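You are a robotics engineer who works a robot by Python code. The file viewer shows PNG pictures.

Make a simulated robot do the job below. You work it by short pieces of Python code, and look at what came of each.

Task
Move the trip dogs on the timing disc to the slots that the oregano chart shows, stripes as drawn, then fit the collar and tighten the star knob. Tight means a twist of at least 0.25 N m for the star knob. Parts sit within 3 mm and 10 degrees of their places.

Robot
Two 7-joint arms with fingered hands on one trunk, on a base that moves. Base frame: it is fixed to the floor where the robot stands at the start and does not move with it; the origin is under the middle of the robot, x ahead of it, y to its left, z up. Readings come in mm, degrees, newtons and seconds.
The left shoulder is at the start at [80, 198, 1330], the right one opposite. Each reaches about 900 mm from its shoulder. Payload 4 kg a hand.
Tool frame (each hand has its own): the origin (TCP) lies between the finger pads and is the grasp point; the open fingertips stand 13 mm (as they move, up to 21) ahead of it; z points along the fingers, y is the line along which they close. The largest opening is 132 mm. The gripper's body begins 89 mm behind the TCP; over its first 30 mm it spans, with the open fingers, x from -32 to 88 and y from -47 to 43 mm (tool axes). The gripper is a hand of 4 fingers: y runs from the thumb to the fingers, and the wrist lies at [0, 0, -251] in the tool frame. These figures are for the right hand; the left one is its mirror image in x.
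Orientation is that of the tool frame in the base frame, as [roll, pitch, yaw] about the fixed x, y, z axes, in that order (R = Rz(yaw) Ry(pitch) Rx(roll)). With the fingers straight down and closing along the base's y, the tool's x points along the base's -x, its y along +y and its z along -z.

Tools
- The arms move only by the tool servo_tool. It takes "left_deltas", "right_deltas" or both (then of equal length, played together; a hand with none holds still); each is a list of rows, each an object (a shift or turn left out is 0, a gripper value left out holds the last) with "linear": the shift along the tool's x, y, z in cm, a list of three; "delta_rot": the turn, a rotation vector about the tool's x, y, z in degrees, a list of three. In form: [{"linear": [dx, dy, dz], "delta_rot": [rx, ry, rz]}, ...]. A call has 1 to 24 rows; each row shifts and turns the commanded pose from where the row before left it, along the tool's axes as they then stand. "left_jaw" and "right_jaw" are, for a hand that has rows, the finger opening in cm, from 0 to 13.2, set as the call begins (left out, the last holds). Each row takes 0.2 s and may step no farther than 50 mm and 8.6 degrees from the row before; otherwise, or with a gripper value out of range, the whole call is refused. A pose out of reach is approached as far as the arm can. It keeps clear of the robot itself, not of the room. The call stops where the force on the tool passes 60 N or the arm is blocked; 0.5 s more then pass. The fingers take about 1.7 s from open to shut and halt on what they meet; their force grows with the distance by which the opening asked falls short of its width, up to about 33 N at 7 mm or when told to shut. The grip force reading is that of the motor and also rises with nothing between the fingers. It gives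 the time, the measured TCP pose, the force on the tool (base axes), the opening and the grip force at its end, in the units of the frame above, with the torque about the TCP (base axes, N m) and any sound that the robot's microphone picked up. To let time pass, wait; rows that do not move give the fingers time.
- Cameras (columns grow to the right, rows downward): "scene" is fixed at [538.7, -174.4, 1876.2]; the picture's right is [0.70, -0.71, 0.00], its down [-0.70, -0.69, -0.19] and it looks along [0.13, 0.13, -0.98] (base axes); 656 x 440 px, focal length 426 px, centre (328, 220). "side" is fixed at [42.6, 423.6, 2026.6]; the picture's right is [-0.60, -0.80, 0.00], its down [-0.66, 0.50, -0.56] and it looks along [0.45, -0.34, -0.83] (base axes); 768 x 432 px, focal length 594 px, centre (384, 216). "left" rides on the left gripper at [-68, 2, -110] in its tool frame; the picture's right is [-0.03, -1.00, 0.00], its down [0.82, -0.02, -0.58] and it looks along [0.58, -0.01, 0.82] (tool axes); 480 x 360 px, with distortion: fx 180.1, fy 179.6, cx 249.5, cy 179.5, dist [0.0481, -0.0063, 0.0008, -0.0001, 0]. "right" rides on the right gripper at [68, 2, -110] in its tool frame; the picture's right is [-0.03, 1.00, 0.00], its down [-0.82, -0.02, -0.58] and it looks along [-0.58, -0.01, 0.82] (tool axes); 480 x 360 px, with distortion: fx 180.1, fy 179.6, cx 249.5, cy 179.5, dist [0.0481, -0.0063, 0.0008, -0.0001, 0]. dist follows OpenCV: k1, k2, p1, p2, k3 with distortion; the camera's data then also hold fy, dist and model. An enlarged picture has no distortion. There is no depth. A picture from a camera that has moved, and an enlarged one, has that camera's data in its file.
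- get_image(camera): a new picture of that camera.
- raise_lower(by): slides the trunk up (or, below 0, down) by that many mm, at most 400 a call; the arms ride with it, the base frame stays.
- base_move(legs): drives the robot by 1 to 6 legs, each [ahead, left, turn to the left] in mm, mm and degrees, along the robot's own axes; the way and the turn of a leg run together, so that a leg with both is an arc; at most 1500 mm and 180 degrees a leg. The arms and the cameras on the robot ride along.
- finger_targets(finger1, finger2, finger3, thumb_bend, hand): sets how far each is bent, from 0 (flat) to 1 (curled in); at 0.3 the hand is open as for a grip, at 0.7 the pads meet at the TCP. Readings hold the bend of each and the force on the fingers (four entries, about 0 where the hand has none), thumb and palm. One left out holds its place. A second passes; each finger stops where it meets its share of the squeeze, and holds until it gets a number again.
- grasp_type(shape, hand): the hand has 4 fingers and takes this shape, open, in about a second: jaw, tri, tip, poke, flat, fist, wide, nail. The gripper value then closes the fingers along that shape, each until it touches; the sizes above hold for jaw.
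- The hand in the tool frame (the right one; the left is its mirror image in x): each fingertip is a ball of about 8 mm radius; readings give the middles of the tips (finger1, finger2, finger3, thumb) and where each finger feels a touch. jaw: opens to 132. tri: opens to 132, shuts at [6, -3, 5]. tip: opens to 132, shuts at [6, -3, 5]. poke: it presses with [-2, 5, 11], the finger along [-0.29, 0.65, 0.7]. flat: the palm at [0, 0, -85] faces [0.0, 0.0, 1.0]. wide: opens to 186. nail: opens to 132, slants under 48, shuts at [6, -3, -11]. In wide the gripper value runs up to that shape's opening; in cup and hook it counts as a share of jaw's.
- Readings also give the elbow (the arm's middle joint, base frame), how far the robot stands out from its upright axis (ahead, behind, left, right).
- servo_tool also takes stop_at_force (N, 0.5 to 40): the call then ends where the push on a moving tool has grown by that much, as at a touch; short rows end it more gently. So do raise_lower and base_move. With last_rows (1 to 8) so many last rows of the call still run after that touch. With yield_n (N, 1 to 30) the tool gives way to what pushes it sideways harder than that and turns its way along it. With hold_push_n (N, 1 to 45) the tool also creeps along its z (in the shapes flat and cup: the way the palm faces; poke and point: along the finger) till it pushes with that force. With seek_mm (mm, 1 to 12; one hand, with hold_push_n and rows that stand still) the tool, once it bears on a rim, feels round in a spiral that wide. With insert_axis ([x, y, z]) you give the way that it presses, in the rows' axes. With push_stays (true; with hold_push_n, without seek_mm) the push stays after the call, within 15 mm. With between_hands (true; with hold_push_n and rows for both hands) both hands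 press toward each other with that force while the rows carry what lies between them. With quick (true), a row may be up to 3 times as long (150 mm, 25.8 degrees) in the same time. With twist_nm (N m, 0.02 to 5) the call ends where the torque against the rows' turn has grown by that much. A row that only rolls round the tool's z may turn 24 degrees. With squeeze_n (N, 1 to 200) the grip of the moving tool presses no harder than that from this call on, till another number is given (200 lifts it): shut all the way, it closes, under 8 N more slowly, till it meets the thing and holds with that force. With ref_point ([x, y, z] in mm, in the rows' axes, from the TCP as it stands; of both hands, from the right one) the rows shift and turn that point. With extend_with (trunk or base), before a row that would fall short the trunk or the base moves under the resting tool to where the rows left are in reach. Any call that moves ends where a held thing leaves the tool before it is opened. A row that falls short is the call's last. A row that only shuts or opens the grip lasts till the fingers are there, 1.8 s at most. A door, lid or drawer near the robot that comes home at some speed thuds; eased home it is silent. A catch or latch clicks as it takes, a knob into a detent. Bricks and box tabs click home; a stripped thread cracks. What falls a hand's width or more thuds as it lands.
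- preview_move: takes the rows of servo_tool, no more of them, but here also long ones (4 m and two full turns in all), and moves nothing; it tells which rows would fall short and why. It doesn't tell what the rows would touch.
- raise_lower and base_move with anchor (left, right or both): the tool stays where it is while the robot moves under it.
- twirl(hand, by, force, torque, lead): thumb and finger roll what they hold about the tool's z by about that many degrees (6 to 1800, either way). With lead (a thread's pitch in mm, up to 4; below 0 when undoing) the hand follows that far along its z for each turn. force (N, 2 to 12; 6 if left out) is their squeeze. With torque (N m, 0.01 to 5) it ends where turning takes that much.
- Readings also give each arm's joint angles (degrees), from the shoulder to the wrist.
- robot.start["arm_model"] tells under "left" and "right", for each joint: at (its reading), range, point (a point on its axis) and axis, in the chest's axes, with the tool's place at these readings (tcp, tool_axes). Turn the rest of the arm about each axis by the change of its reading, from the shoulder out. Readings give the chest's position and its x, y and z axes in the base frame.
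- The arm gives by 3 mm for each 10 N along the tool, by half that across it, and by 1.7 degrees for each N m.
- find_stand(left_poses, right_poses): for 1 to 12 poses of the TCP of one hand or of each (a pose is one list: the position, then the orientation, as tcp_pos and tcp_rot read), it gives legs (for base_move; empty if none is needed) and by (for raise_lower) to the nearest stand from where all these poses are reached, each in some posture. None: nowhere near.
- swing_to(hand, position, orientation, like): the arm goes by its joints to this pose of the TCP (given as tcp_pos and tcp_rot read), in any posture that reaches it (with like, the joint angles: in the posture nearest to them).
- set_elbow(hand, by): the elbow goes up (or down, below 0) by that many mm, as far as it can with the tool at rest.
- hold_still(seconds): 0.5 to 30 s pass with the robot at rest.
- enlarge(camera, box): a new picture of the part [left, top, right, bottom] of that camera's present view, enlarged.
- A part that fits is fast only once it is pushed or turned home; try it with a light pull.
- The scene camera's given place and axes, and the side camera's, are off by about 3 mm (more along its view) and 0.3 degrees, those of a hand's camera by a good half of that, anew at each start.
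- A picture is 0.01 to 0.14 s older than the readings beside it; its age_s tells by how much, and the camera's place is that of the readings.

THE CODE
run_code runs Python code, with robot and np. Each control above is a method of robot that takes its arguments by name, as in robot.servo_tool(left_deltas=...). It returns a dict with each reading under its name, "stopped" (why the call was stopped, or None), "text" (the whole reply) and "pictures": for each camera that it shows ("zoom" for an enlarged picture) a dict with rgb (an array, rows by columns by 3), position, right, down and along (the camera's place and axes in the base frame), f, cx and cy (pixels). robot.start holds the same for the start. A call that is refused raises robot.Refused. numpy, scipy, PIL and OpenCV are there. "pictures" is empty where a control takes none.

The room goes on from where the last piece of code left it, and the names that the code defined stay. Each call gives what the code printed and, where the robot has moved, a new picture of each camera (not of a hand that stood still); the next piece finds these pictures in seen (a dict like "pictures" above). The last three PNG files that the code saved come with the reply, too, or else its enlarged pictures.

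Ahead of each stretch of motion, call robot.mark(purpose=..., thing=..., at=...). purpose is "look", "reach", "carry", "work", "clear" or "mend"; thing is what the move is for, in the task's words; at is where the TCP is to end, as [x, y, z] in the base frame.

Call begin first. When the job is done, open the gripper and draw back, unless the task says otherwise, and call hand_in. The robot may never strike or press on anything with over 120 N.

Request:
begin()

```text
The code runs in /workdir/runs/start0.
t: 0.0
left_tcp_pos: [511.1, 192.1, 986.7]
left_tcp_rot: [179.9, -0.1, -180.0]
left_force: [-0.2, 0.6, 1.4]
left_ft_torque: [0.0, -0.01, -0.03]
left_width: 132.1
left_grasp_force: 0.1
left_shape: jaw
left_bend: [0.3, 0.3, 0.3, 0.3]
left_finger forces: [0.0, 0.1, 0.0, 0.1, 0.1, 0.0]
left_fingertips: [[-17.6, 74.6, 5.0], [17.9, 74.2, 5.6], [17.6, -73.5, 5.1], [-18.4, -74.6, 5.2]]
left_joint angles: [-0.8, -9.0, 74.8, 52.2, 106.5, 163.2, -162.7]
left_elbow: [221.4, 197.2, 1127.9]
right_tcp_pos: [408.6, -208.0, 987.1]
right_tcp_rot: [179.9, 0.0, -179.8]
right_force: [-0.2, 0.6, -0.4]
right_ft_torque: [0.04, -0.01, 0.03]
right_width: 132.0
right_grasp_force: 0.1
right_shape: jaw
right_bend: [0.3, 0.3, 0.3, 0.3]
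right_finger forces: [0.0, 0.1, 0.0, 0.0, 0.0, 0.0]
right_fingertips: [[17.8, 74.4, 5.7], [-17.9, 73.9, 5.1], [-17.8, -74.3, 4.9], [18.0, -73.9, 5.1]]
right_joint angles: [1.9, -41.8, 92.8, 67.1, 105.8, 163.9, 13.9]
right_elbow: [120.4, -199.8, 1126.8]
trunk travel left (down, up): [-739.0, 101.0]
robot x, y, heading: [2.0, -0.8, -0.1]
stands out: [605.0, 275.0, 275.0, 291.0]
chest position: [2.1, 0.1, 1329.4]
chest axes: [[1.0, 0.0, -0.0018], [0.0, 1.0, 0.0], [0.0018, 0.0, 1.0]]
at 0 s; pictures: scene, right, left, side
```

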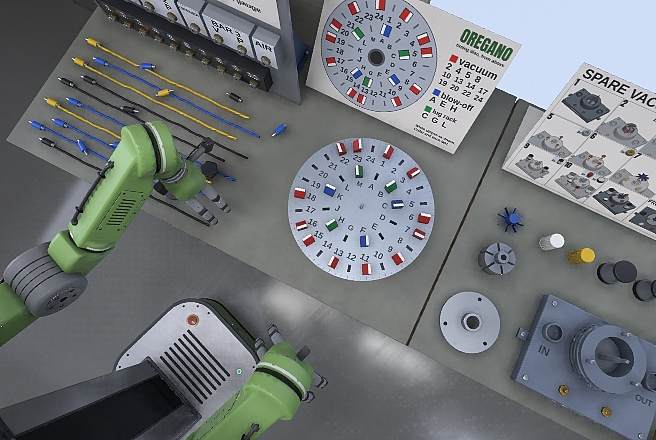

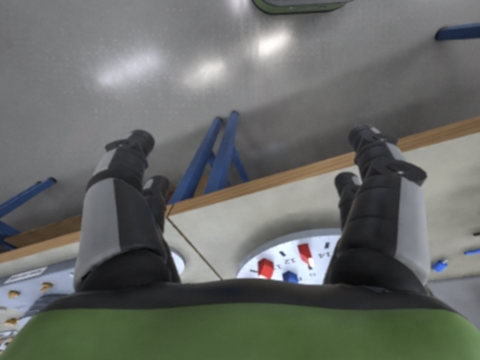

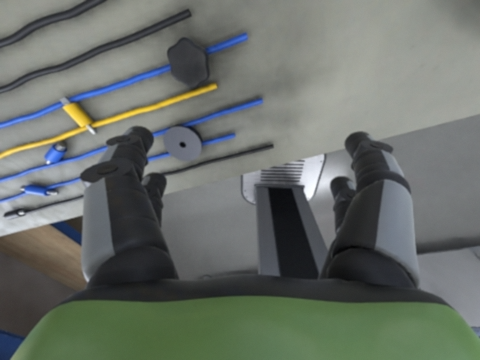

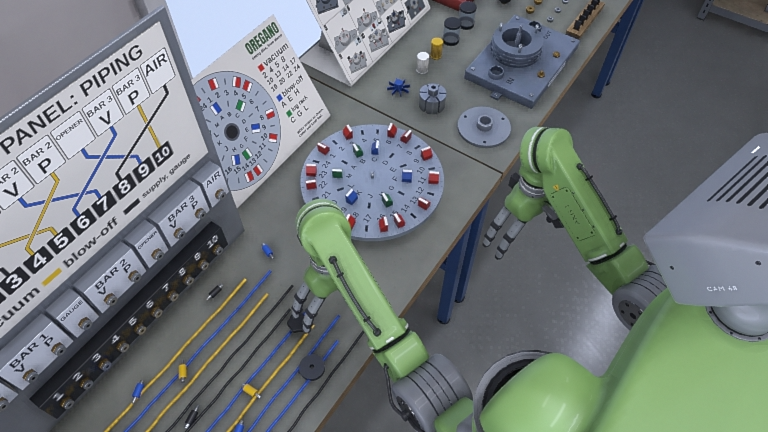

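```python
from PIL import Image
def save(p,name):
    Image.fromarray(np.asarray(p['rgb']).astype(np.uint8)).save(name)
print(robot.start.keys())
a=robot.enlarge(camera='scene',box=[300,0,530,160]); pa=a['pictures']['zoom']; save(pa,'a.png')
print({k:v for k,v in pa.items() if k!='rgb'}, pa['rgb'].shape)
b=robot.enlarge(camera='scene',box=[280,130,445,290]); pb=b['pictures']['zoom']; save(pb,'b.png')
print({k:v for k,v in pb.items() if k!='rgb'}, pb['rgb'].shape)
c=robot.enlarge(camera='side',box=[290,110,460,250]); pc=c['pictures']['zoom']; save(pc,'c.png')
for k,p in robot.start['pictures'].items(): print(k,{kk:v for kk,v in p.items() if kk!='rgb'})
print(robot.start['arm_model'])
```

```text
dict_keys(['stopped', 'text', 't', 'left_tcp_pos', 'left_tcp_rot', 'left_force', 'left_ft_torque', 'left_width', 'left_grasp_force', 'left_shape', 'left_bend', 'left_finger forces', 'left_fingertips', 'left_joint angles', 'left_elbow', 'right_tcp_pos', 'right_tcp_rot', 'right_force', 'right_ft_torque', 'right_width', 'right_grasp_force', 'right_shape', 'right_bend', 'right_finger forces', 'right_fingertips', 'right_joint angles', 'right_elbow', 'trunk travel left (down, up)', 'robot x, y, heading', 'stands out', 'chest position', 'chest axes', 'pictures', 'arm_model'])
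{'position': array([ 538.7, -174.4, 1876.2]), 'right': array([ 0.7049, -0.7093,  0.    ]), 'down': array([-0.6968, -0.6924, -0.1872]), 'along': array([ 0.1328,  0.132 , -0.9823]), 'f': 1170.9, 'cx': 88.8, 'cy': 605.0, 'age_s': 0.109} (440, 656, 3)
{'position': array([ 538.7, -174.4, 1876.2]), 'right': array([ 0.7049, -0.7093,  0.    ]), 'down': array([-0.6968, -0.6924, -0.1872]), 'along': array([ 0.1328,  0.132 , -0.9823]), 'f': 1170.9, 'cx': 233.1, 'cy': 247.5, 'age_s': 0.109} (440, 656, 3)
scene {'position': array([ 538.7, -174.4, 1876.2]), 'right': array([ 0.7049, -0.7093,  0.    ]), 'down': array([-0.6968, -0.6924, -0.1872]), 'along': array([ 0.1328,  0.132 , -0.9823]), 'f': 425.8, 'cx': 328.0, 'cy': 220.0, 'age_s': 0.109}
right {'position': array([ 341.7, -205.7, 1096.3]), 'right': array([ 2.510e-02,  9.997e-01, -6.000e-04]), 'down': array([ 0.8167, -0.0201,  0.5768]), 'along': array([ 0.5766, -0.015 , -0.8169]), 'f': 180.1, 'cx': 249.5, 'cy': 179.5, 'fy': 179.6, 'dist': array([ 0.0481, -0.0063,  0.0008, -0.0001,  0.    ]), 'model': 'radial', 'age_s': 0.052}
left {'position': array([ 578.3,  193.5, 1096.6]), 'right': array([ 2.440e-02, -9.997e-01,  1.000e-04]), 'down': array([-0.8157, -0.0199,  0.578 ]), 'along': array([-0.5778, -0.0142, -0.816 ]), 'f': 180.1, 'cx': 249.5, 'cy': 179.5, 'fy': 179.6, 'dist': array([ 0.0481, -0.0063,  0.0008, -0.0001,  0.    ]), 'model': 'radial', 'age_s': 0.02}
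side {'position': array([  42.6,  423.6, 2026.6]), 'right': array([-0.6035, -0.7974,  0.    ]), 'down': array([-0.6585,  0.4984, -0.5639]), 'along': array([ 0.4496, -0.3403, -0.8259]), 'f': 593.5, 'cx': 384.0, 'cy': 216.0, 'age_s': 0.106}
{'left': {'at': [-0.83, -9.03, 74.77, 52.2, 106.46, 163.19, -162.71], 'range': [[-107.0, 107.0], [-66.0, 124.0], [-26.0, 95.0], [2.0, 147.0], [-164.0, 164.0], [-164.0, 164.0], [-172.0, 172.0]], 'point': [[77.5, 197.6, 100.3], [77.6, 197.6, 0.3], [51.6, 198.0, -165.6], [219.5, 195.5, -201.5], [322.6, 194.0, -187.4], [505.8, 191.4, -89.9], [505.9, 191.4, -159.9]], 'axis': [[-0.0018, 0.0, 1.0], [-0.0145, -0.9999, 0.0], [-0.0145, -0.9999, 0.0], [-0.0145, -0.9999, 0.0], [-0.8826, 0.0128, -0.47], [-0.8281, 0.2574, 0.498], [-0.0027, 0.0001, 1.0]], 'slides': [False, False, False, False, False, False, False], 'tcp': [506.4, 191.3, -341.3], 'tool_axes': [[-1.0, 0.0, -0.0026], [0.0, 1.0, -0.0001], [0.0027, -0.0001, -1.0]]}, 'right': {'at': [1.87, -41.79, 92.76, 67.13, 105.81, 163.88, 13.94], 'range': [[-107.0, 107.0], [-66.0, 124.0], [-26.0, 95.0], [2.0, 147.0], [-164.0, 164.0], [-164.0, 164.0], [-172.0, 172.0]], 'point': [[77.5, -197.5, 100.3], [77.6, -197.5, 0.3], [-34.0, -193.8, -125.1], [119.2, -198.8, -202.6], [222.2, -202.2, -188.2], [405.0, -208.2, -90.2], [405.2, -208.2, -160.2]], 'axis': [[0.0018, 0.0, -1.0], [-0.0327, -0.9995, 0.0], [-0.0327, -0.9995, 0.0], [-0.0327, -0.9995, 0.0], [0.8808, -0.0288, 0.4726], [0.8418, 0.2086, -0.4978], [0.0028, 0.0, -1.0]], 'slides': [False, False, False, False, False, False, False], 'tcp': [405.7, -208.2, -341.5], 'tool_axes': [[-1.0, 0.0, -0.0028], [0.0, 1.0, 0.0], [0.0028, 0.0, -1.0]]}}
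at 0 s; pictures: a.png, b.png, c.png
```

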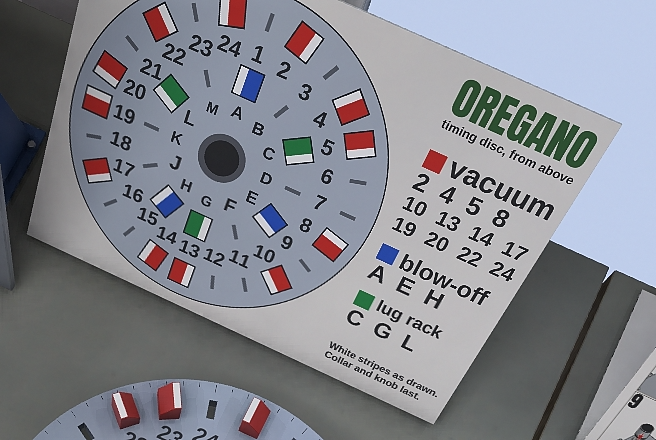

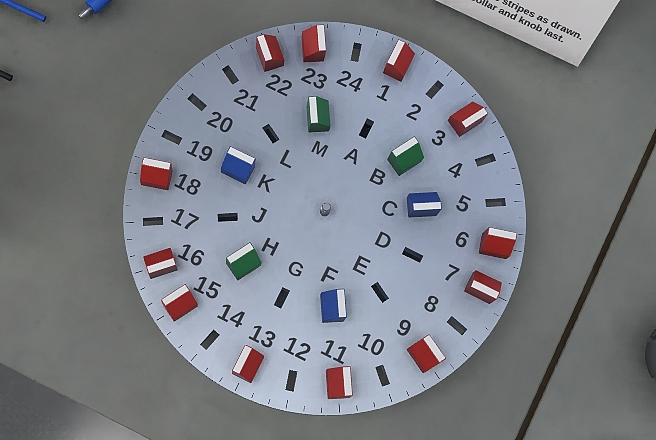

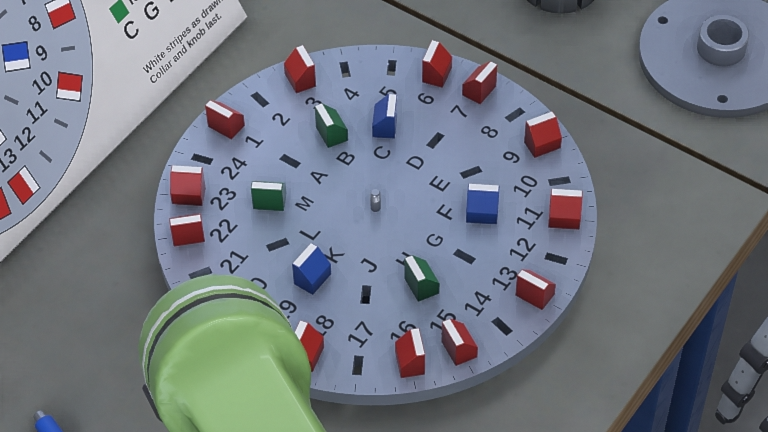

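```python
def zoom(cam,box,name=None):
    r=robot.enlarge(camera=cam,box=box); p=r['pictures']['zoom']
    if name: save(p,name)
    return p
z1=zoom('scene',[315,0,445,120],'a.png')
z2=zoom('side',[180,60,290,200],'b.png')
z3=zoom('side',[250,310,370,410],'c.png')
```

```text
at 0 s; pictures: a.png, b.png, c.png
```

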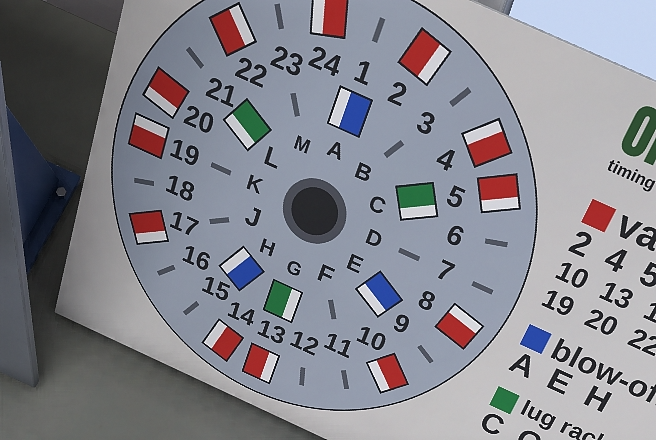

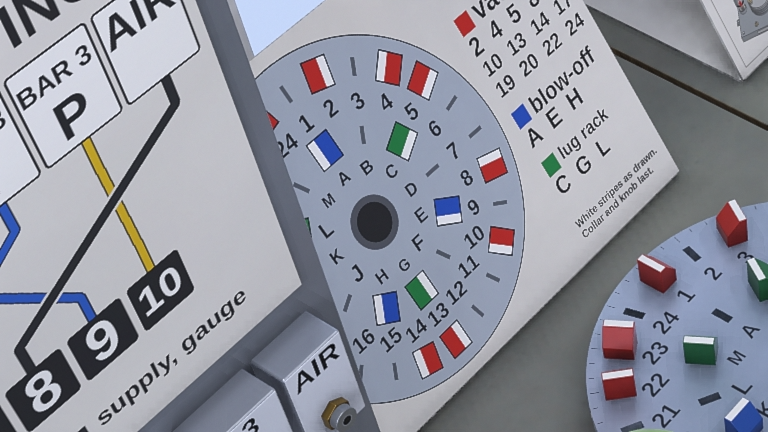

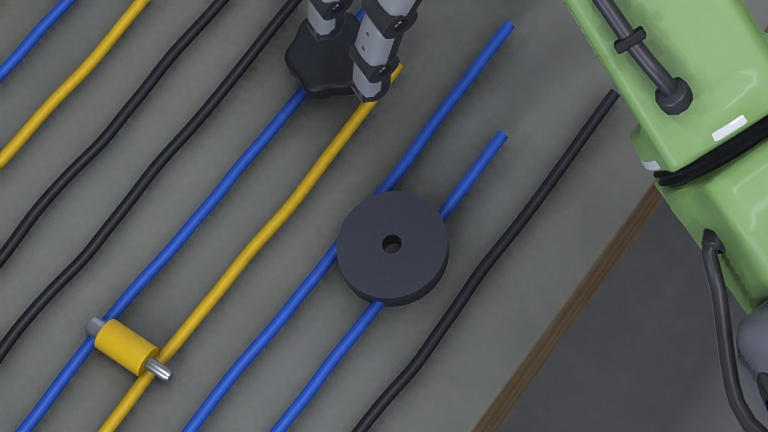

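```python
z1=zoom('scene',[315,130,424,203],'a.png')
z2=zoom('scene',[340,190,449,290],'b.png')
z3=zoom('scene',[280,175,389,285],'c.png')
```

```text
at 0 s; pictures: a.png, b.png, c.png
```

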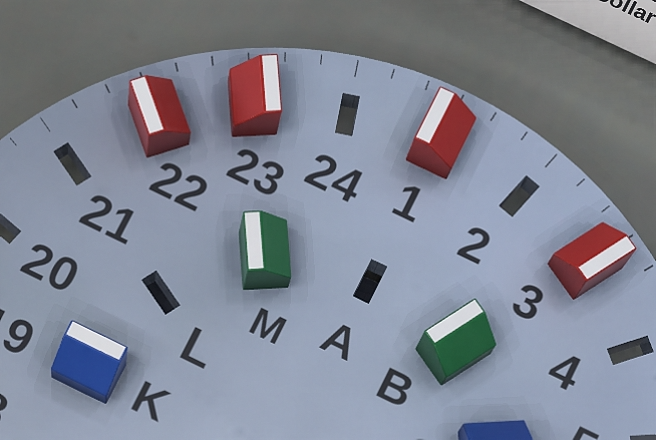

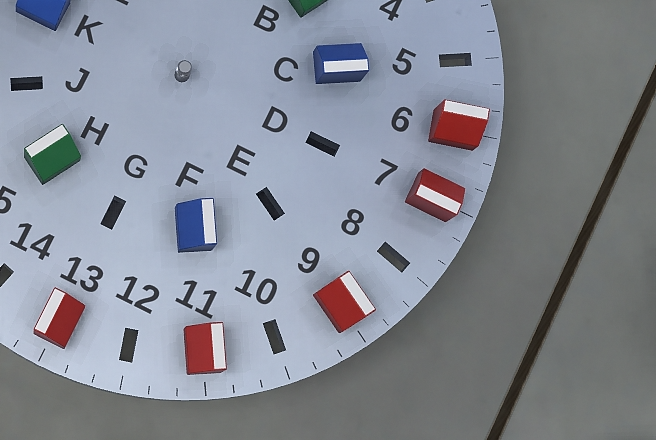

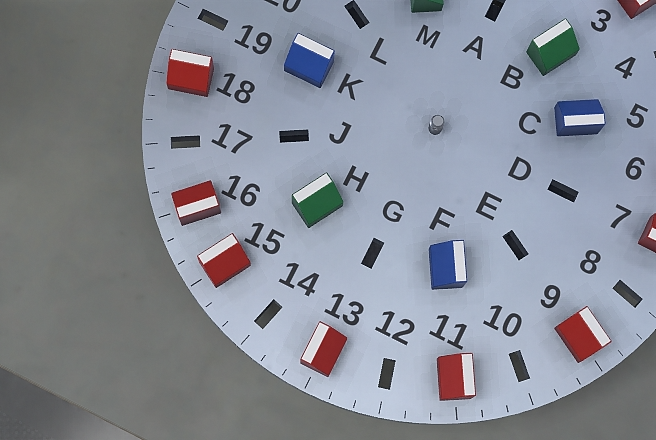

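```python
z4=zoom('side',[320,115,448,187],'a.png')
z5=zoom('side',[325,165,453,245],'b.png')
z6=zoom('side',[295,135,390,207],'c.png')
```

```text
at 0 s; pictures: a.png, b.png, c.png
```

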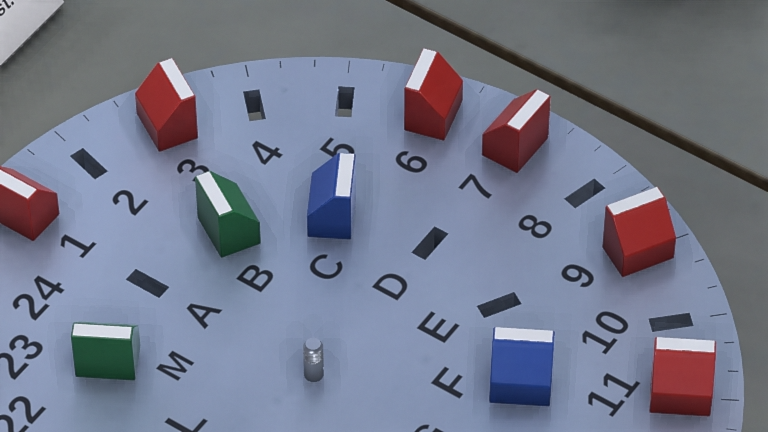

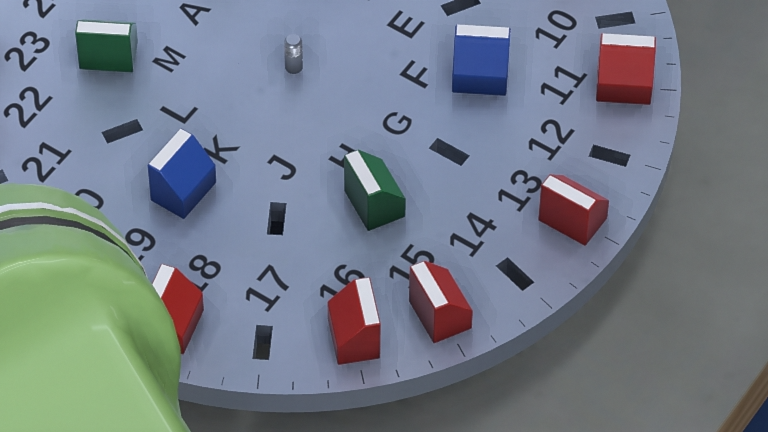

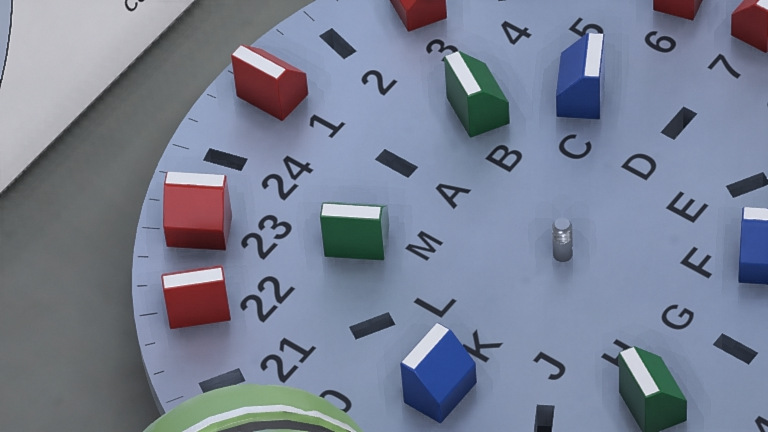

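```python
import cv2
from scipy.spatial.transform import Rotation as Rot
from scipy.optimize import least_squares
def ray(p,u,v):
    if 'dist' in p and p['dist'] is not None:
        K=np.array([[p['f'],0,p['cx']],[0,p.get('fy',p['f']),p['cy']],[0,0,1.]])
        x,y=cv2.undistortPoints(np.array([[[u,v]]],float),K,np.array(p['dist'],float))[0,0]
    else:
        x=(u-p['cx'])/p['f']; y=(v-p['cy'])/p['f']
    d=np.array(p['along'])+x*np.array(p['right'])+y*np.array(p['down'])
    return d/np.linalg.norm(d)
def onz(p,u,v,z):
    d=ray(p,u,v); o=np.array(p['position'],float); return o+d*(z-o[2])/d[2]
def proj(p,X):
    X=np.atleast_2d(np.array(X,float))-np.array(p['position'])
    c=np.stack([X@np.array(p['right']),X@np.array(p['down']),X@np.array(p['along'])],1)
    x=c[:,0]/c[:,2]; y=c[:,1]/c[:,2]
    if 'dist' in p and p['dist'] is not None:
        k1,k2,p1,p2,k3=p['dist']; r2=x*x+y*y; s=1+k1*r2+k2*r2**2+k3*r2**3
        x,y=x*s+2*p1*x*y+p2*(r2+2*x*x), y*s+p1*(r2+2*y*y)+2*p2*x*y
    return np.stack([p['cx']+p['f']*x,p['cy']+p.get('fy',p['f'])*y],1)
def tri(obs):
    A=np.zeros((3,3)); b=np.zeros(3)
    for p,u,v in obs:
        d=ray(p,u,v); M=np.eye(3)-np.outer(d,d); A+=M; b+=M@np.array(p['position'])
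    X=np.linalg.solve(A,b)
    return X,[np.linalg.norm(np.cross(X-np.array(p['position']),ray(p,u,v))) for p,u,v in obs]
sc={'2':(435,88),'4':(485,160),'5':(495,202),'8':(457,325),'10':(381,375),'12':(291,380),'14':(209,339),'17':(153,221),'A':(366,128),'D':(412,254),'E':(379,292),'G':(282,297),'J':(228,217),'L':(269,133),'24':(356,52)}
sd={'2':(259,99),'4':(345,69),'5':(391,67),'8':(514,115),'10':(559,181),'12':(556,258),'14':(502,326),'17':(358,365),'A':(289,160),'D':(435,140),'E':(470,173),'G':(464,256),'J':(365,294),'L':(277,244),'24':(202,159)}
for k in sc:
    X,e=tri([(pb,*sc[k]),(pc,*sd[k])]); print(k,X.round(1),np.round(e,1))
print('stud top',tri([(z2,183,68),(z4,313,344)]))
print('stripe C',tri([(z2,324,67),(z4,344,196)]),tri([(z2,368,66),(z4,347,154)]))
print('stripe F',tri([(z2,208,199),(z4,494,334)]),tri([(z2,210,244),(z4,553,336)]))
```

```text
2 [890.  -68.7 922. ] [3.3 3.3]
4 [ 872.9 -141.6  923.8] [3.7 3.7]
5 [ 851.7 -172.   924.8] [3.6 3.6]
8 [ 753.4 -219.8  923.9] [3.3 3.3]
10 [ 679.3 -203.8  926.4] [2.9 2.9]
12 [ 624.8 -155.2  925.5] [2.5 2.5]
14 [601.5 -84.7 925. ] [2.4 2.4]
17 [638.4  18.4 922.8] [2.4 2.4]
A [822.6 -51.3 923.5] [3.7 3.7]
D [ 770.1 -153.4  924.9] [3. 3.]
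E [ 728.3 -155.7  923.4] [3.2 3.2]
G [ 668.6 -102.4  923.7] [2.7 2.7]
J [685.4 -23.1 922.6] [3. 3.]
L [761.    3.2 924.6] [3.1 3.1]
24 [866.    1.5 921.4] [3.4 3.4]
stud top (array([744.33607349, -76.92205775, 942.77432283]), [np.float64(3.3226892647875452), np.float64(3.3226892647878494)])
stripe C (array([ 793.46918473, -128.21917803,  949.05192155]), [np.float64(2.9221710209565677), np.float64(2.9221710209569354)]) (array([ 810.46704333, -143.24477026,  948.10963894]), [np.float64(3.6400499182344), np.float64(3.640049918234661)])
stripe F (array([ 703.25422374, -133.28695733,  947.84708376]), [np.float64(2.8998557619524576), np.float64(2.8998557619524785)]) (array([ 687.25666759, -149.71267941,  950.21245168]), [np.float64(2.983332843712747), np.float64(2.9833328437127253)])
at 0 s; pictures: none, as the robot has not moved
```

```python
from scipy import ndimage as ndi
NAMES=[str(i) for i in range(1,25)]+list('ABCDEFGHJKLM')
def slot_ang(n,th0):
    # th0: direction (deg, base frame) of slot 1 / A ; numbers run clockwise
    return th0-15*(int(n)-1) if n.isdigit() else th0-30*'ABCDEFGHJKLM'.index(n)
def slot_pos(n,D):
    a=np.radians(slot_ang(n,D['th'])); R=D['Ro'] if n.isdigit() else D['Ri']
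    return np.array([D['x']+R*np.cos(a),D['y']+R*np.sin(a),D['z']])
D=dict(x=745,y=-77,z=924,th=18,Ro=144,Ri=80)
def dark_blob(p,uv,rad):
    g=np.asarray(p['rgb']).astype(float)
    u,v=uv; H,W=g.shape[:2]
    if not(rad<u<W-rad and rad<v<H-rad): return None
    x0,y0=int(u-rad),int(v-rad); w=g[y0:y0+2*rad,x0:x0+2*rad,2]
    bg=np.percentile(w,75)
    m=w<bg*0.72
    lab,nl=ndi.label(m)
    best=None
    for i in range(1,nl+1):
        mm=ndi.binary_fill_holes(lab==i); 
        if mm.sum()<rad*rad*0.08: continue
        cy,cx=ndi.center_of_mass(mm); d=np.hypot(cx+x0-u,cy+y0-v)
        if best is None or d<best[0]: best=(d,cx+x0,cy+y0,mm,x0,y0)
    return best
empty=['2','4','5','8','10','12','14','17','19','20','21','24','A','D','E','G','J','L']
OBS={'scene':{},'side':{}}
for cam,(W,H) in (('scene',(656,440)),('side',(768,432))):
    P0=robot.start['pictures'][cam]
    for n in empty:
        if cam=='side' and n in('19','20','21'): continue
        u,v=proj(P0,slot_pos(n,D))[0]
        w,h=W/12,H/12
        p=zoom(cam,[int(u-w),int(v-h),int(u-w)+int(2*w)+1,int(v-h)+int(2*h)+1])
        uv=proj(p,slot_pos(n,D))[0]
        b=dark_blob(p,uv,50)
        ys,xs=np.nonzero(b[3]); pts=np.array([onz(p,x+b[4],y+b[5],924)[:2] for x,y in zip(xs,ys)],np.float32)
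        rect=cv2.minAreaRect(pts)
        OBS[cam][n]=(p,b[1],b[2])
        print(cam,n,round(b[0],1),onz(p,b[1],b[2],924).round(1),np.round(rect[1],1),round(rect[2],1))
```

```text
scene 2 10.2 [885.1 -71.3 924. ] [16.6  6.9] 3.1
scene 4 9.3 [ 869.8 -143.7  924. ] [ 6.7 16.7] 63.6
scene 5 8.7 [ 848.8 -174.5  924. ] [ 6.9 16.7] 48.1
scene 8 6.5 [ 750.3 -221.8  924. ] [ 6.9 16.7] 3.2
scene 10 6.0 [ 677.9 -206.6  924. ] [16.6  6.8] 63.1
scene 12 6.2 [ 622.8 -157.2  924. ] [16.7  6.9] 33.0
scene 14 7.1 [599.8 -86.7 924. ] [16.7  6.9] 3.1
scene 17 8.3 [636.2  16.7 924. ] [ 6.9 16.8] 48.1
scene 19 9.2 [698.1  57.1 924. ] [ 6.8 16.8] 17.6
scene 20 9.6 [734.8  63.9 924. ] [ 6.9 16.8] 2.7
scene 21 9.8 [772.1  61.1 924. ] [16.7  6.9] 77.8
scene 24 10.5 [862.2  -1.  924. ] [16.7  6.8] 32.9
scene A 6.1 [819.3 -53.9 924. ] [16.7  6.8] 18.2
scene D 9.1 [ 767.6 -155.9  924. ] [ 6.8 16.6] 17.5
scene E 10.2 [ 725.9 -158.2  924. ] [16.7  6.8] 78.1
scene G 10.6 [ 665.7 -104.2  924. ] [16.5  6.8] 18.0
scene J 9.0 [682.4 -24.9 924. ] [ 6.9 16.7] 48.1
scene L 6.7 [7.592e+02 1.000e-01 9.240e+02] [16.7  6.9] 78.3
side 2 8.7 [891.1 -66.7 924. ] [16.6  6.8] 3.4
side 4 9.4 [ 876.1 -139.6  924. ] [ 6.9 16.6] 63.4
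side 5 9.5 [ 855.  -170.7  924. ] [ 6.9 16.7] 48.4
side 8 9.9 [ 756.  -218.7  924. ] [ 6.6 16.7] 3.4
side 10 9.5 [ 683.1 -203.6  924. ] [16.7  6.8] 63.2
side 12 8.5 [ 627.4 -154.2  924. ] [16.8  6.9] 33.1
side 14 7.3 [603.8 -83.6 924. ] [16.6  6.8] 3.4
side 17 5.6 [639.8  20.4 924. ] [ 6.9 16.8] 48.4
side 24 7.7 [867.6   3.9 924. ] [16.8  6.9] 33.4
side A 11.0 [824.7 -49.5 924. ] [16.6  6.8] 18.4
side D 8.1 [ 773.1 -152.3  924. ] [ 6.8 16.6] 18.9
side E 6.5 [ 731.1 -154.7  924. ] [16.6  6.8] 78.1
side G 4.3 [ 670.3 -100.8  924. ] [16.7  6.8] 18.4
side J 6.7 [686.6 -21.1 924. ] [ 6.9 16.8] 48.4
side L 10.1 [763.9   4.5 924. ] [16.6  6.8] 78.5
at 0 s; pictures: 044_zoom.png, 045_zoom.png, 046_zoom.png
```

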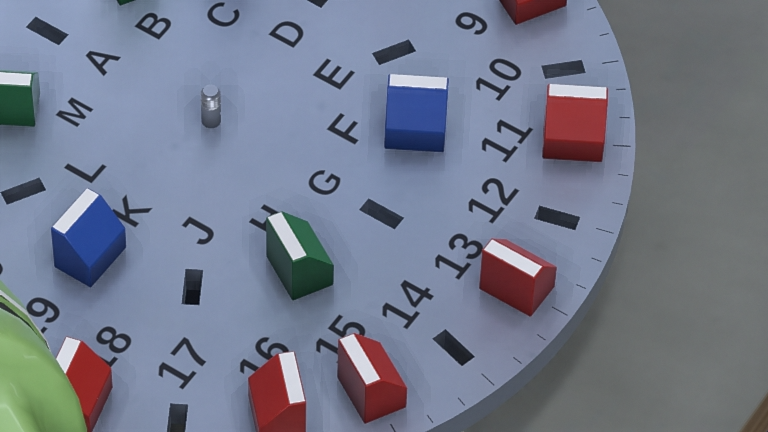

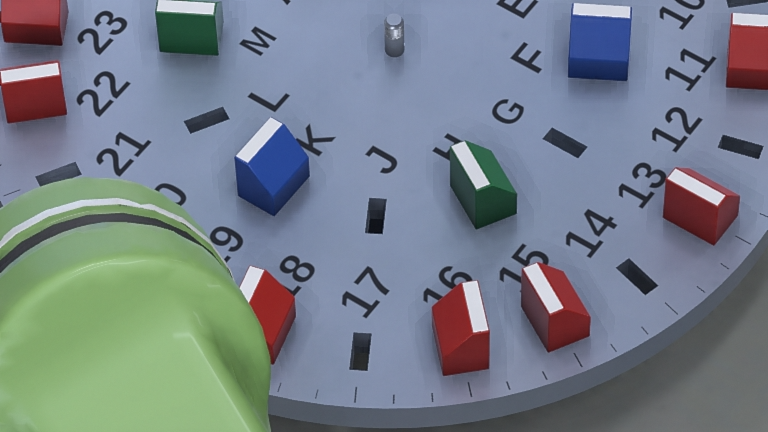

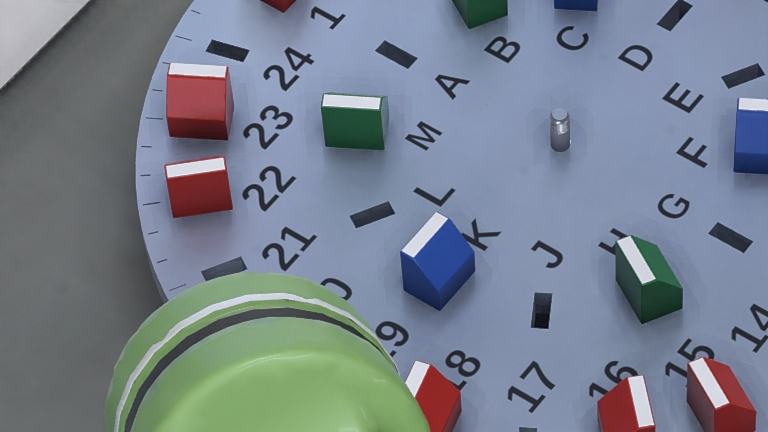

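```python
FITS={}
for cam in OBS:
    def res(q):
        Dd=dict(x=q[0],y=q[1],z=924,th=q[2],Ro=q[3],Ri=q[4])
        return np.concatenate([(onz(p,u,v,924)-slot_pos(n,Dd))[:2] for n,(p,u,v) in OBS[cam].items()])
    s=least_squares(res,[745,-77,18,144,80]); FITS[cam]=s.x
    print(cam,s.x.round(2),np.abs(s.fun).max().round(2))
S0=robot.start['pictures']
zk=zoom('scene',[170,130,260,230],'a.png')
zl=zoom('left',[150,20,250,180],'b.png')
zs=zoom('side',[420,120,560,340],'c.png')
```

```text
scene [742.5  -78.98  18.09 142.99  80.87] 0.22
side [747.47 -75.14  18.38 143.83  81.33] 0.14
at 0 s; pictures: a.png, b.png, c.png
```

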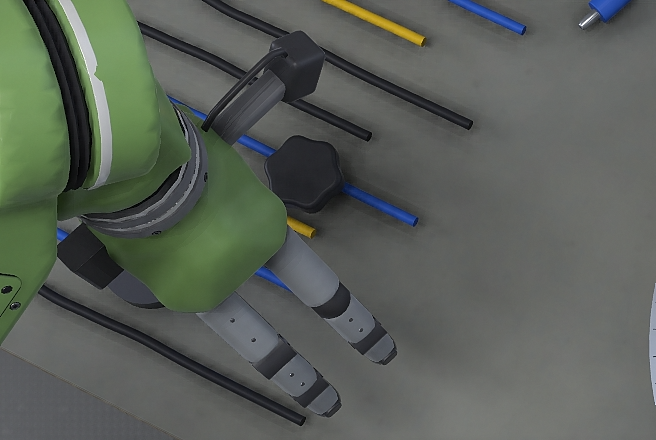

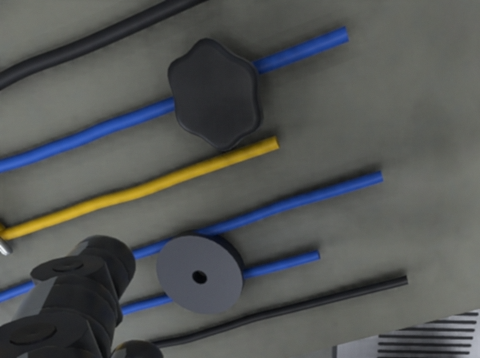

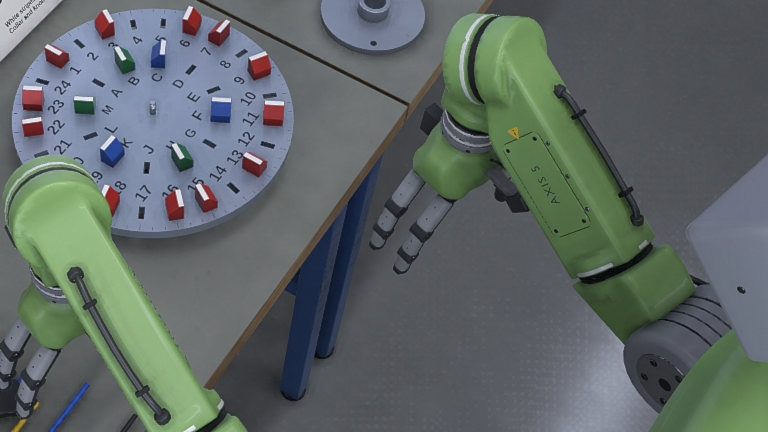

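```python
zc=zoom('side',[250,310,370,410])
print('joint corner',tri([(S0['scene'],408,344),(zs,408,105),(S0['right'],167,214)]))
print('blue end',tri([(zk,416,221),(zl,346,35)]))
print('yellow end',tri([(zk,314,234),(zl,277,143),(zc,400,66)]))
print('black end',tri([(zk,304,422),(zl,407,279),(zc,615,93)]))
print('blue2 end',tri([(zl,381,176),(zc,509,24)]))
print('collar hole',tri([(zl,199.5,277),(zc,391.5,244)]))
print('knob top',tri([(zl,212,91),(zk,302,172)]))
for uv in [(8,137),(408,344),(656,470),(200,243)]: print('edge',onz(S0['scene'],*uv,880).round())
for uv in [(503,173),(310,432),(640,0)]: print('edge',onz(S0['side'],*uv,880).round())
print('leg feet',onz(zs,292,394,0).round(),onz(zs,324,352,0).round(), onz(S0['right'],219,119,0).round(),onz(S0['right'],235,113,0).round())
print('base front', [onz(S0['scene'],*uv,280).round() for uv in [(185,300),(215,302),(255,340),(120,360)]])
print('panel', onz(S0['scene'],300,103,880).round(), 'chart bottom',onz(S0['scene'],309,86,880).round(),onz(S0['scene'],454,153,880).round())
print('chart top right',tri([(S0['scene'],522,45),(S0['side'],273,16)]))
print('panel top',onz(S0['side'],243,232,880).round())
```

```text
joint corner (array([ 602.94201029, -376.68819036,  845.10244484]), [np.float64(2.3116145697372388), np.float64(5.9135285017729355), np.float64(4.1178147123594115)])
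blue end (array([586.93056919, 196.5607181 , 858.34958216]), [np.float64(1.8927438143981774), np.float64(1.8927438143983484)])
yellow end (array([542.39173049, 230.62254291, 861.9151184 ]), [np.float64(2.9706994613848545), np.float64(2.073258636031227), np.float64(0.9887227272140127)])
black end (array([467.48943368, 155.69166353, 859.16873897]), [np.float64(4.140588050173242), np.float64(2.775894204085356), np.float64(2.276283676889759)])
blue2 end (array([529.86841775, 176.2323335 , 861.79949708]), [np.float64(0.8170006985505636), np.float64(0.817000698550551)])
collar hole (array([470.30069044, 283.44371029, 863.13045125]), [np.float64(0.13504077787482024), np.float64(0.1350407778746972)])
knob top (array([562.32118972, 264.92967056, 850.67934281]), [np.float64(3.469909745020315), np.float64(3.4699097450202134)])
edge [264. 668. 880.]
edge [ 599. -369.  880.]
edge [ 782. -923.  880.]
edge [422. 135. 880.]
edge [ 592. -360.  880.]
edge [360. 357. 880.]
edge [  835. -1176.   880.]
leg feet [ 641. -303.    0.] [ 671. -409.    0.] [ 666. -397.    0.] [ 634. -299.    0.]
base front [array([170., 202., 280.]), array([243., 119., 280.]), array([254., -84., 280.]), array([-135.,  209.,  280.])]
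panel [836. 220. 880.] chart bottom [885. 237. 880.] [1010. -142.  880.]
chart top right (array([1168.24067126,  -93.96402013, 1110.62098807]), [np.float64(2.996871199520234), np.float64(2.9968711995198087)])
panel top [827. 236. 880.]
at 0 s; pictures: 050_zoom.png
```

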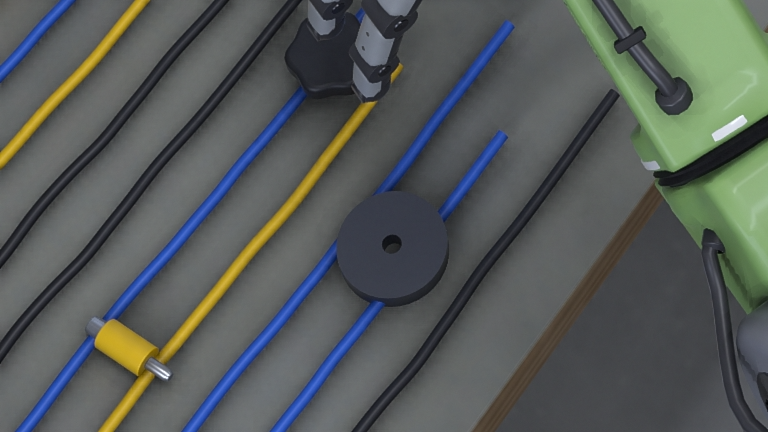

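```python
AM=robot.start['arm_model']
def fk(hand,q,allp=False):
    m=AM[hand]; R=np.eye(3); t=np.zeros(3); pts=[]
    for i in range(7):
        a=np.array(m['axis'][i]); a=a/np.linalg.norm(a); p=np.array(m['point'][i])
        pts.append(R@p+t)
        Ri=Rot.from_rotvec(a*np.radians(q[i]-m['at'][i])).as_matrix()
        t=R@(p-Ri@p)+t; R=R@Ri
    P=R@np.array(m['tcp'])+t; Rt=R@np.array(m['tool_axes']).T
    return (P,Rt,pts) if allp else (P,Rt)
def Rdown(yaw): return Rot.from_euler('xyz',[180,0,yaw],degrees=True).as_matrix()
def ik(hand,P,yaw,stand,q0=None):
    x,y,h,zc_=stand; Rc=Rot.from_euler('z',h,degrees=True).as_matrix()
    Pc=Rc.T@(np.array(P)-[x,y,zc_]); Rc2=Rc.T@Rdown(yaw)
    m=AM[hand]; rg=np.array(m['range'],float).copy(); rg[6]=[-500,500]
    q0=np.array(m['at'] if q0 is None else q0,float); q0=np.clip(q0,rg[:,0]+1,rg[:,1]-1)
    mid=rg.mean(1); hw=(rg[:,1]-rg[:,0])/2
    def f(q):
        p,R=fk(hand,q); return np.concatenate([p-Pc,200*Rot.from_matrix(R@Rc2.T).as_rotvec(),0.3*((q-mid)/hw)[:6]**3])
    s=least_squares(f,q0,bounds=(rg[:,0],rg[:,1])); return s.x,np.abs(s.fun[:6]).max()
D=dict(x=744.5,y=-77.5,z=924,th=18.2,Ro=143.3,Ri=81)
for stand in [(205,-144,18,1330),(205,-144,18,1410),(215,-110,18,1400)]:
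    print(stand)
    for n in ['1','4','7','10','13','16','19','22']:
        for dz in (12,60):
            q,e=ik('right',slot_pos(n,D)+[0,0,dz],198,stand); print(' ',n,dz,q.round(),round(e,1),end='')
        print()
    for P in [(470,283,865),(562,265,875),(744.5,-77.5,945),(744.5,-77.5,1000)]:
        q,e=ik('left',P,270,stand); print('  L',P,q.round(),round(e,1))
```

```text
(205, -144, 18, 1330)
  1 12 [ -9.  54.   6.  38. 138. 122.  57.] 0.0  1 60 [ -9.  53.  13.  39. 132. 132.  51.] 0.0
  4 12 [  1.  31.  34.  40. 132. 132.  41.] 0.0  4 60 [  1.  30.  44.  33. 127. 138.  37.] 0.0
  7 12 [  6.  -3.  68.  43. 127. 139.  30.] 0.0  7 60 [  6.  -2.  76.  40. 119. 149.  23.] 0.0
  10 12 [  1. -30.  76.  68. 117. 152.  25.] 0.0  10 60 [  1. -33.  88.  62. 106. 164.  15.] 0.0
  13 12 [-17. -37.  77.  75. 115. 154.  41.] 0.0  13 60 [-17. -42.  91.  68. 106. 164.  32.] 0.0
  16 12 [-29. -18.  74.  56. 121. 146.  60.] 0.0  16 60 [-29. -18.  83.  52. 111. 158.  50.] 0.0
  19 12 [-28.  14.  54.  37. 130. 134.  68.] 0.0  19 60 [-28.  15.  63.  32. 125. 142.  62.] 0.0
  22 12 [-19.  46.  13.  43. 135. 127.  64.] 0.0  22 60 [-19.  44.  25.  37. 130. 135.  59.] 0.0
  L (470, 283, 865) [ 22. -31.  60.  78. 128. 138. -93.] 0.0
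  L (562, 265, 875) [ 12. -18.  63.  60. 130. 134. -80.] 0.0
  L (744.5, -77.5, 945) [-33.  26.  42.  37. 131. 134. -34.] 0.0
  L (744.5, -77.5, 1000) [-33.  26.  52.  31. 125. 141. -39.] 0.0
(205, -144, 18, 1410)
  1 12 [ -9.  66.  -9.  21. 152.  94.  71.] 0.0  1 60 [ -9.  56.   2.  35. 143. 113.  62.] 0.0
  4 12 [  1.  37.  11.  48. 140. 118.  49.] 0.0  4 60 [  1.  33.  23.  45. 134. 128.  44.] 0.0
  7 12 [  6.  -0.  51.  50. 136. 126.  39.] 0.0  7 60 [  6.  -3.  63.  45. 131. 133.  35.] 0.0
  10 12 [  1. -25.  59.  72. 130. 134.  39.] 0.0  10 60 [  1. -29.  70.  70. 123. 144.  32.] 0.0
  13 12 [-17. -30.  57.  80. 129. 136.  55.] 0.0  13 60 [-17. -35.  70.  77. 121. 146.  48.] 0.0
  16 12 [-29. -15.  59.  59. 133. 130.  72.] 0.0  16 60 [-29. -17.  68.  57. 127. 139.  65.] 0.0
  19 12 [-28.  20.  29.  52. 136. 125.  74.] 0.0  19 60 [-28.  15.  47.  42. 133. 130.  71.] 0.0
  22 12 [-19.  51.   2.  35. 146. 107.  75.] 0.0  22 60 [-19.  48.   8.  42. 139. 120.  68.] 0.0
  L (470, 283, 865) [ 22. -14.  24.  92. 134. 128. -86.] 0.0
  L (562, 265, 875) [ 12.  -5.  31.  74. 136. 125. -74.] 0.0
  L (744.5, -77.5, 945) [-33.  32.  16.  51. 137. 123. -27.] 0.0
  L (744.5, -77.5, 1000) [-33.  27.  36.  41. 133. 130. -32.] 0.0
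(215, -110, 18, 1400)
  1 12 [ -6.  46.   6.  40. 143. 113.  59.] 0.0  1 60 [ -6.  44.  12.  44. 136. 125.  53.] 0.0
  4 12 [  4.  29.  19.  51. 136. 124.  43.] 0.0  4 60 [  4.  24.  38.  41. 133. 130.  39.] 0.0
  7 12 [ 10.  -6.  57.  51. 134. 128.  34.] 0.0  7 60 [ 10.  -7.  67.  48. 128. 137.  28.] 0.0
  10 12 [  6. -30.  61.  76. 128. 137.  32.] 0.0  10 60 [  6. -33.  72.  74. 120. 148.  24.] 0.0
  13 12 [-12. -35.  58.  87. 126. 140.  48.] 0.0  13 60 [-12. -41.  71.  83. 118. 150.  40.] 0.0
  16 12 [-26. -23.  62.  67. 130. 134.  66.] 0.0  16 60 [-26. -25.  71.  65. 122. 145.  59.] 0.0
  19 12 [-26.   7.  47.  47. 135. 126.  71.] 0.0  19 60 [-26.   4.  60.  41. 131. 133.  67.] 0.0
  22 12 [-17.  38.  11.  48. 139. 120.  67.] 0.0  22 60 [-17.  34.  24.  44. 134. 129.  61.] 0.0
  L (470, 283, 865) [ 19. -20.  26.  97. 133. 130. -84.] 0.0
  L (562, 265, 875) [  8. -14.  39.  76. 135. 127. -71.] 0.0
  L (744.5, -77.5, 945) [-37.  32.  18.  50. 136. 125. -25.] 0.0
  L (744.5, -77.5, 1000) [-37.  27.  38.  40. 132. 132. -29.] 0.0
at 0 s; pictures: none, as the robot has not moved
```

```python
K0={'left_knob':zoom('left',[148,25,228,95]),'left_collar':zoom('left',[143,112,223,172]),'scene_knob':zoom('scene',[160,135,269,208]),'side':zoom('side',[250,305,378,390])}
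robot.mark(purpose='reach',thing='trip dogs on the timing disc',at=[658,-210,1042])
r=robot.raise_lower(by=55)
r=robot.base_move(legs=[[190,-160,18]])
print(r['text'])
```

```text
t: 3.7
left_tcp_pos: [639.6, 214.0, 1041.2]
left_tcp_rot: [179.9, -0.2, -161.8]
left_force: [0.3, -0.1, 0.0]
left_ft_torque: [0.0, -0.02, 0.02]
left_width: 132.1
left_grasp_force: 0.0
left_shape: jaw
left_bend: [0.3, 0.3, 0.3, 0.3]
left_finger forces: [0.0, 0.0, 0.1, 0.0, 0.1, 0.0]
left_fingertips: [[-17.6, 74.6, 5.0], [17.9, 74.2, 5.6], [17.6, -73.5, 5.1], [-18.4, -74.6, 5.2]]
left_joint angles: [-0.9, -9.4, 76.4, 50.7, 107.1, 162.5, -162.0]
left_elbow: [361.0, 131.1, 1182.6]
right_tcp_pos: [668.0, -196.9, 1040.7]
right_tcp_rot: [179.9, -0.2, -161.9]
right_force: [0.9, 0.2, 0.1]
right_ft_torque: [0.02, 0.01, 0.01]
right_width: 132.0
right_grasp_force: 0.0
right_shape: jaw
right_bend: [0.3, 0.3, 0.3, 0.3]
right_finger forces: [0.0, 0.0, 0.0, 0.0, 0.0, 0.1]
right_fingertips: [[17.8, 74.4, 5.7], [-17.9, 73.9, 5.1], [-17.8, -74.3, 4.9], [18.0, -73.9, 5.1]]
right_joint angles: [1.9, -42.7, 94.7, 65.8, 106.7, 162.9, 14.8]
right_elbow: [387.9, -276.6, 1181.6]
trunk travel left (down, up): [-792.0, 48.0]
robot x, y, heading: [212.0, -126.5, 18.0]
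stands out: [606.0, 275.0, 275.0, 292.0]
chest position: [217.3, -125.5, 1382.1]
chest axes: [[0.9505, 0.3108, -0.0031], [-0.3108, 0.9505, 0.0009], [0.0032, 0.0001, 1.0]]
at 4 s; pictures: scene, right, left, side, 052_zoom.png, 053_zoom.png, 054_zoom.png
```

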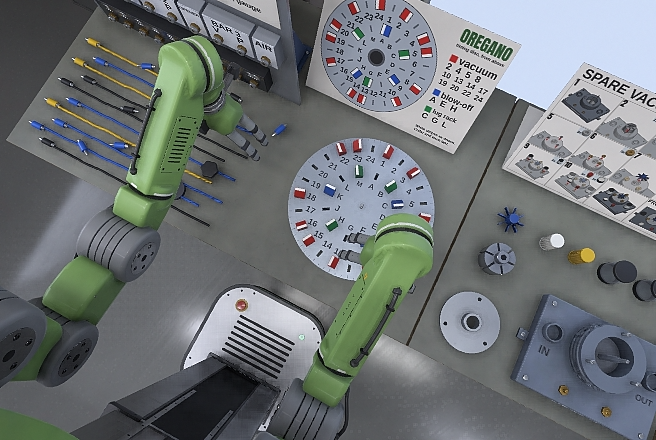

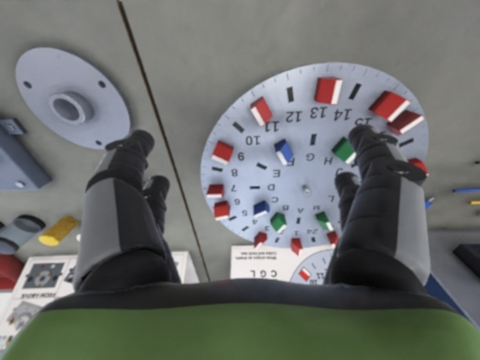

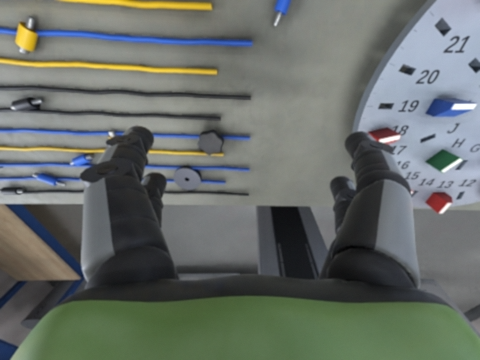

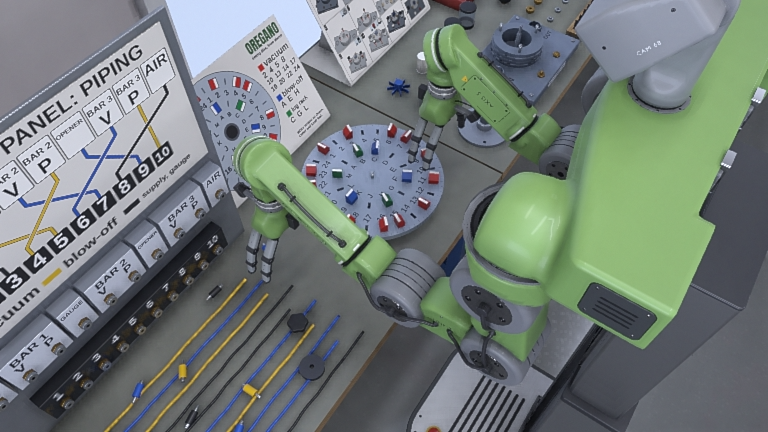

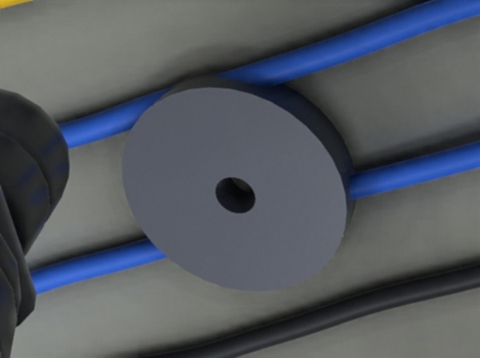

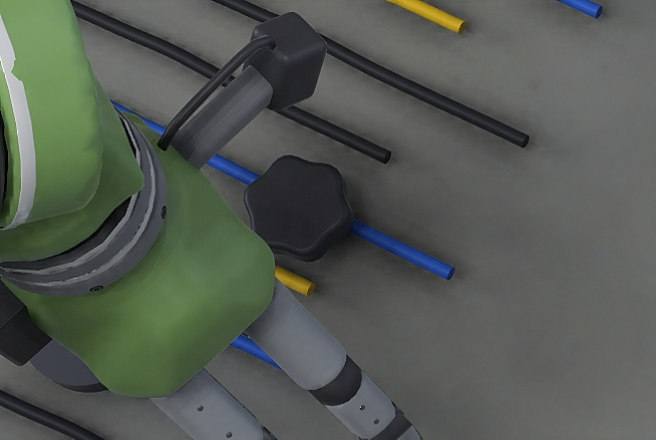

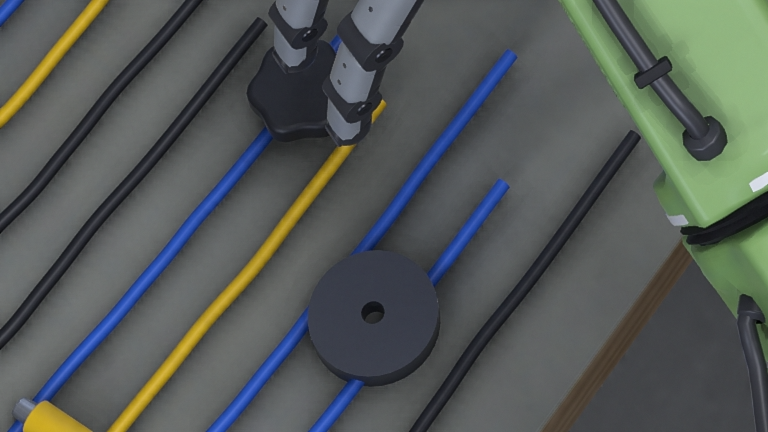

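```python
robot.mark(purpose='reach',thing='trip dogs on the timing disc',at=[668,-197,1041])
r=robot.grasp_type(shape='tip',hand='right')
print({k:v for k,v in r.items() if k.startswith('right')})
zz=zoom('right',[190,50,430,260],'a.png')
zz2=zoom('side',[385,60,515,190],'b.png')
print({k:v for k,v in zz.items() if k!='rgb'})
```

```text
{'right_tcp_pos': [665.7, -196.7, 1042.1], 'right_tcp_rot': [-180.0, -0.1, -161.9], 'right_force': [0.8, -0.7, 0.5], 'right_ft_torque': [0.0, 0.03, 0.03], 'right_width': 132.0, 'right_grasp_force': 0.0, 'right_shape': 'tip', 'right_bend': [0.3, 0.3, 0.3, 0.3], 'right_finger forces': [0.0, 0.0, 0.0, 0.0, 0.0, 0.0], 'right_fingertips': [[17.8, 74.4, 5.7], [-17.9, 73.9, 5.1], [-17.8, -74.3, 4.9], [18.0, -73.9, 5.1]], 'right_joint angles': [1.9, -42.7, 94.7, 65.9, 106.7, 162.9, 14.8], 'right_elbow': [387.9, -276.6, 1181.6]}
{'position': array([ 600.2, -216.4, 1152.1]), 'right': array([-0.2864,  0.9581,  0.0016]), 'down': array([0.7833, 0.2332, 0.5764]), 'along': array([ 0.5518,  0.1663, -0.8172]), 'f': 313.1, 'cx': 140.4, 'cy': 220.1, 'age_s': 0.033}
at 5 s; pictures: scene, side, a.png, b.png
```

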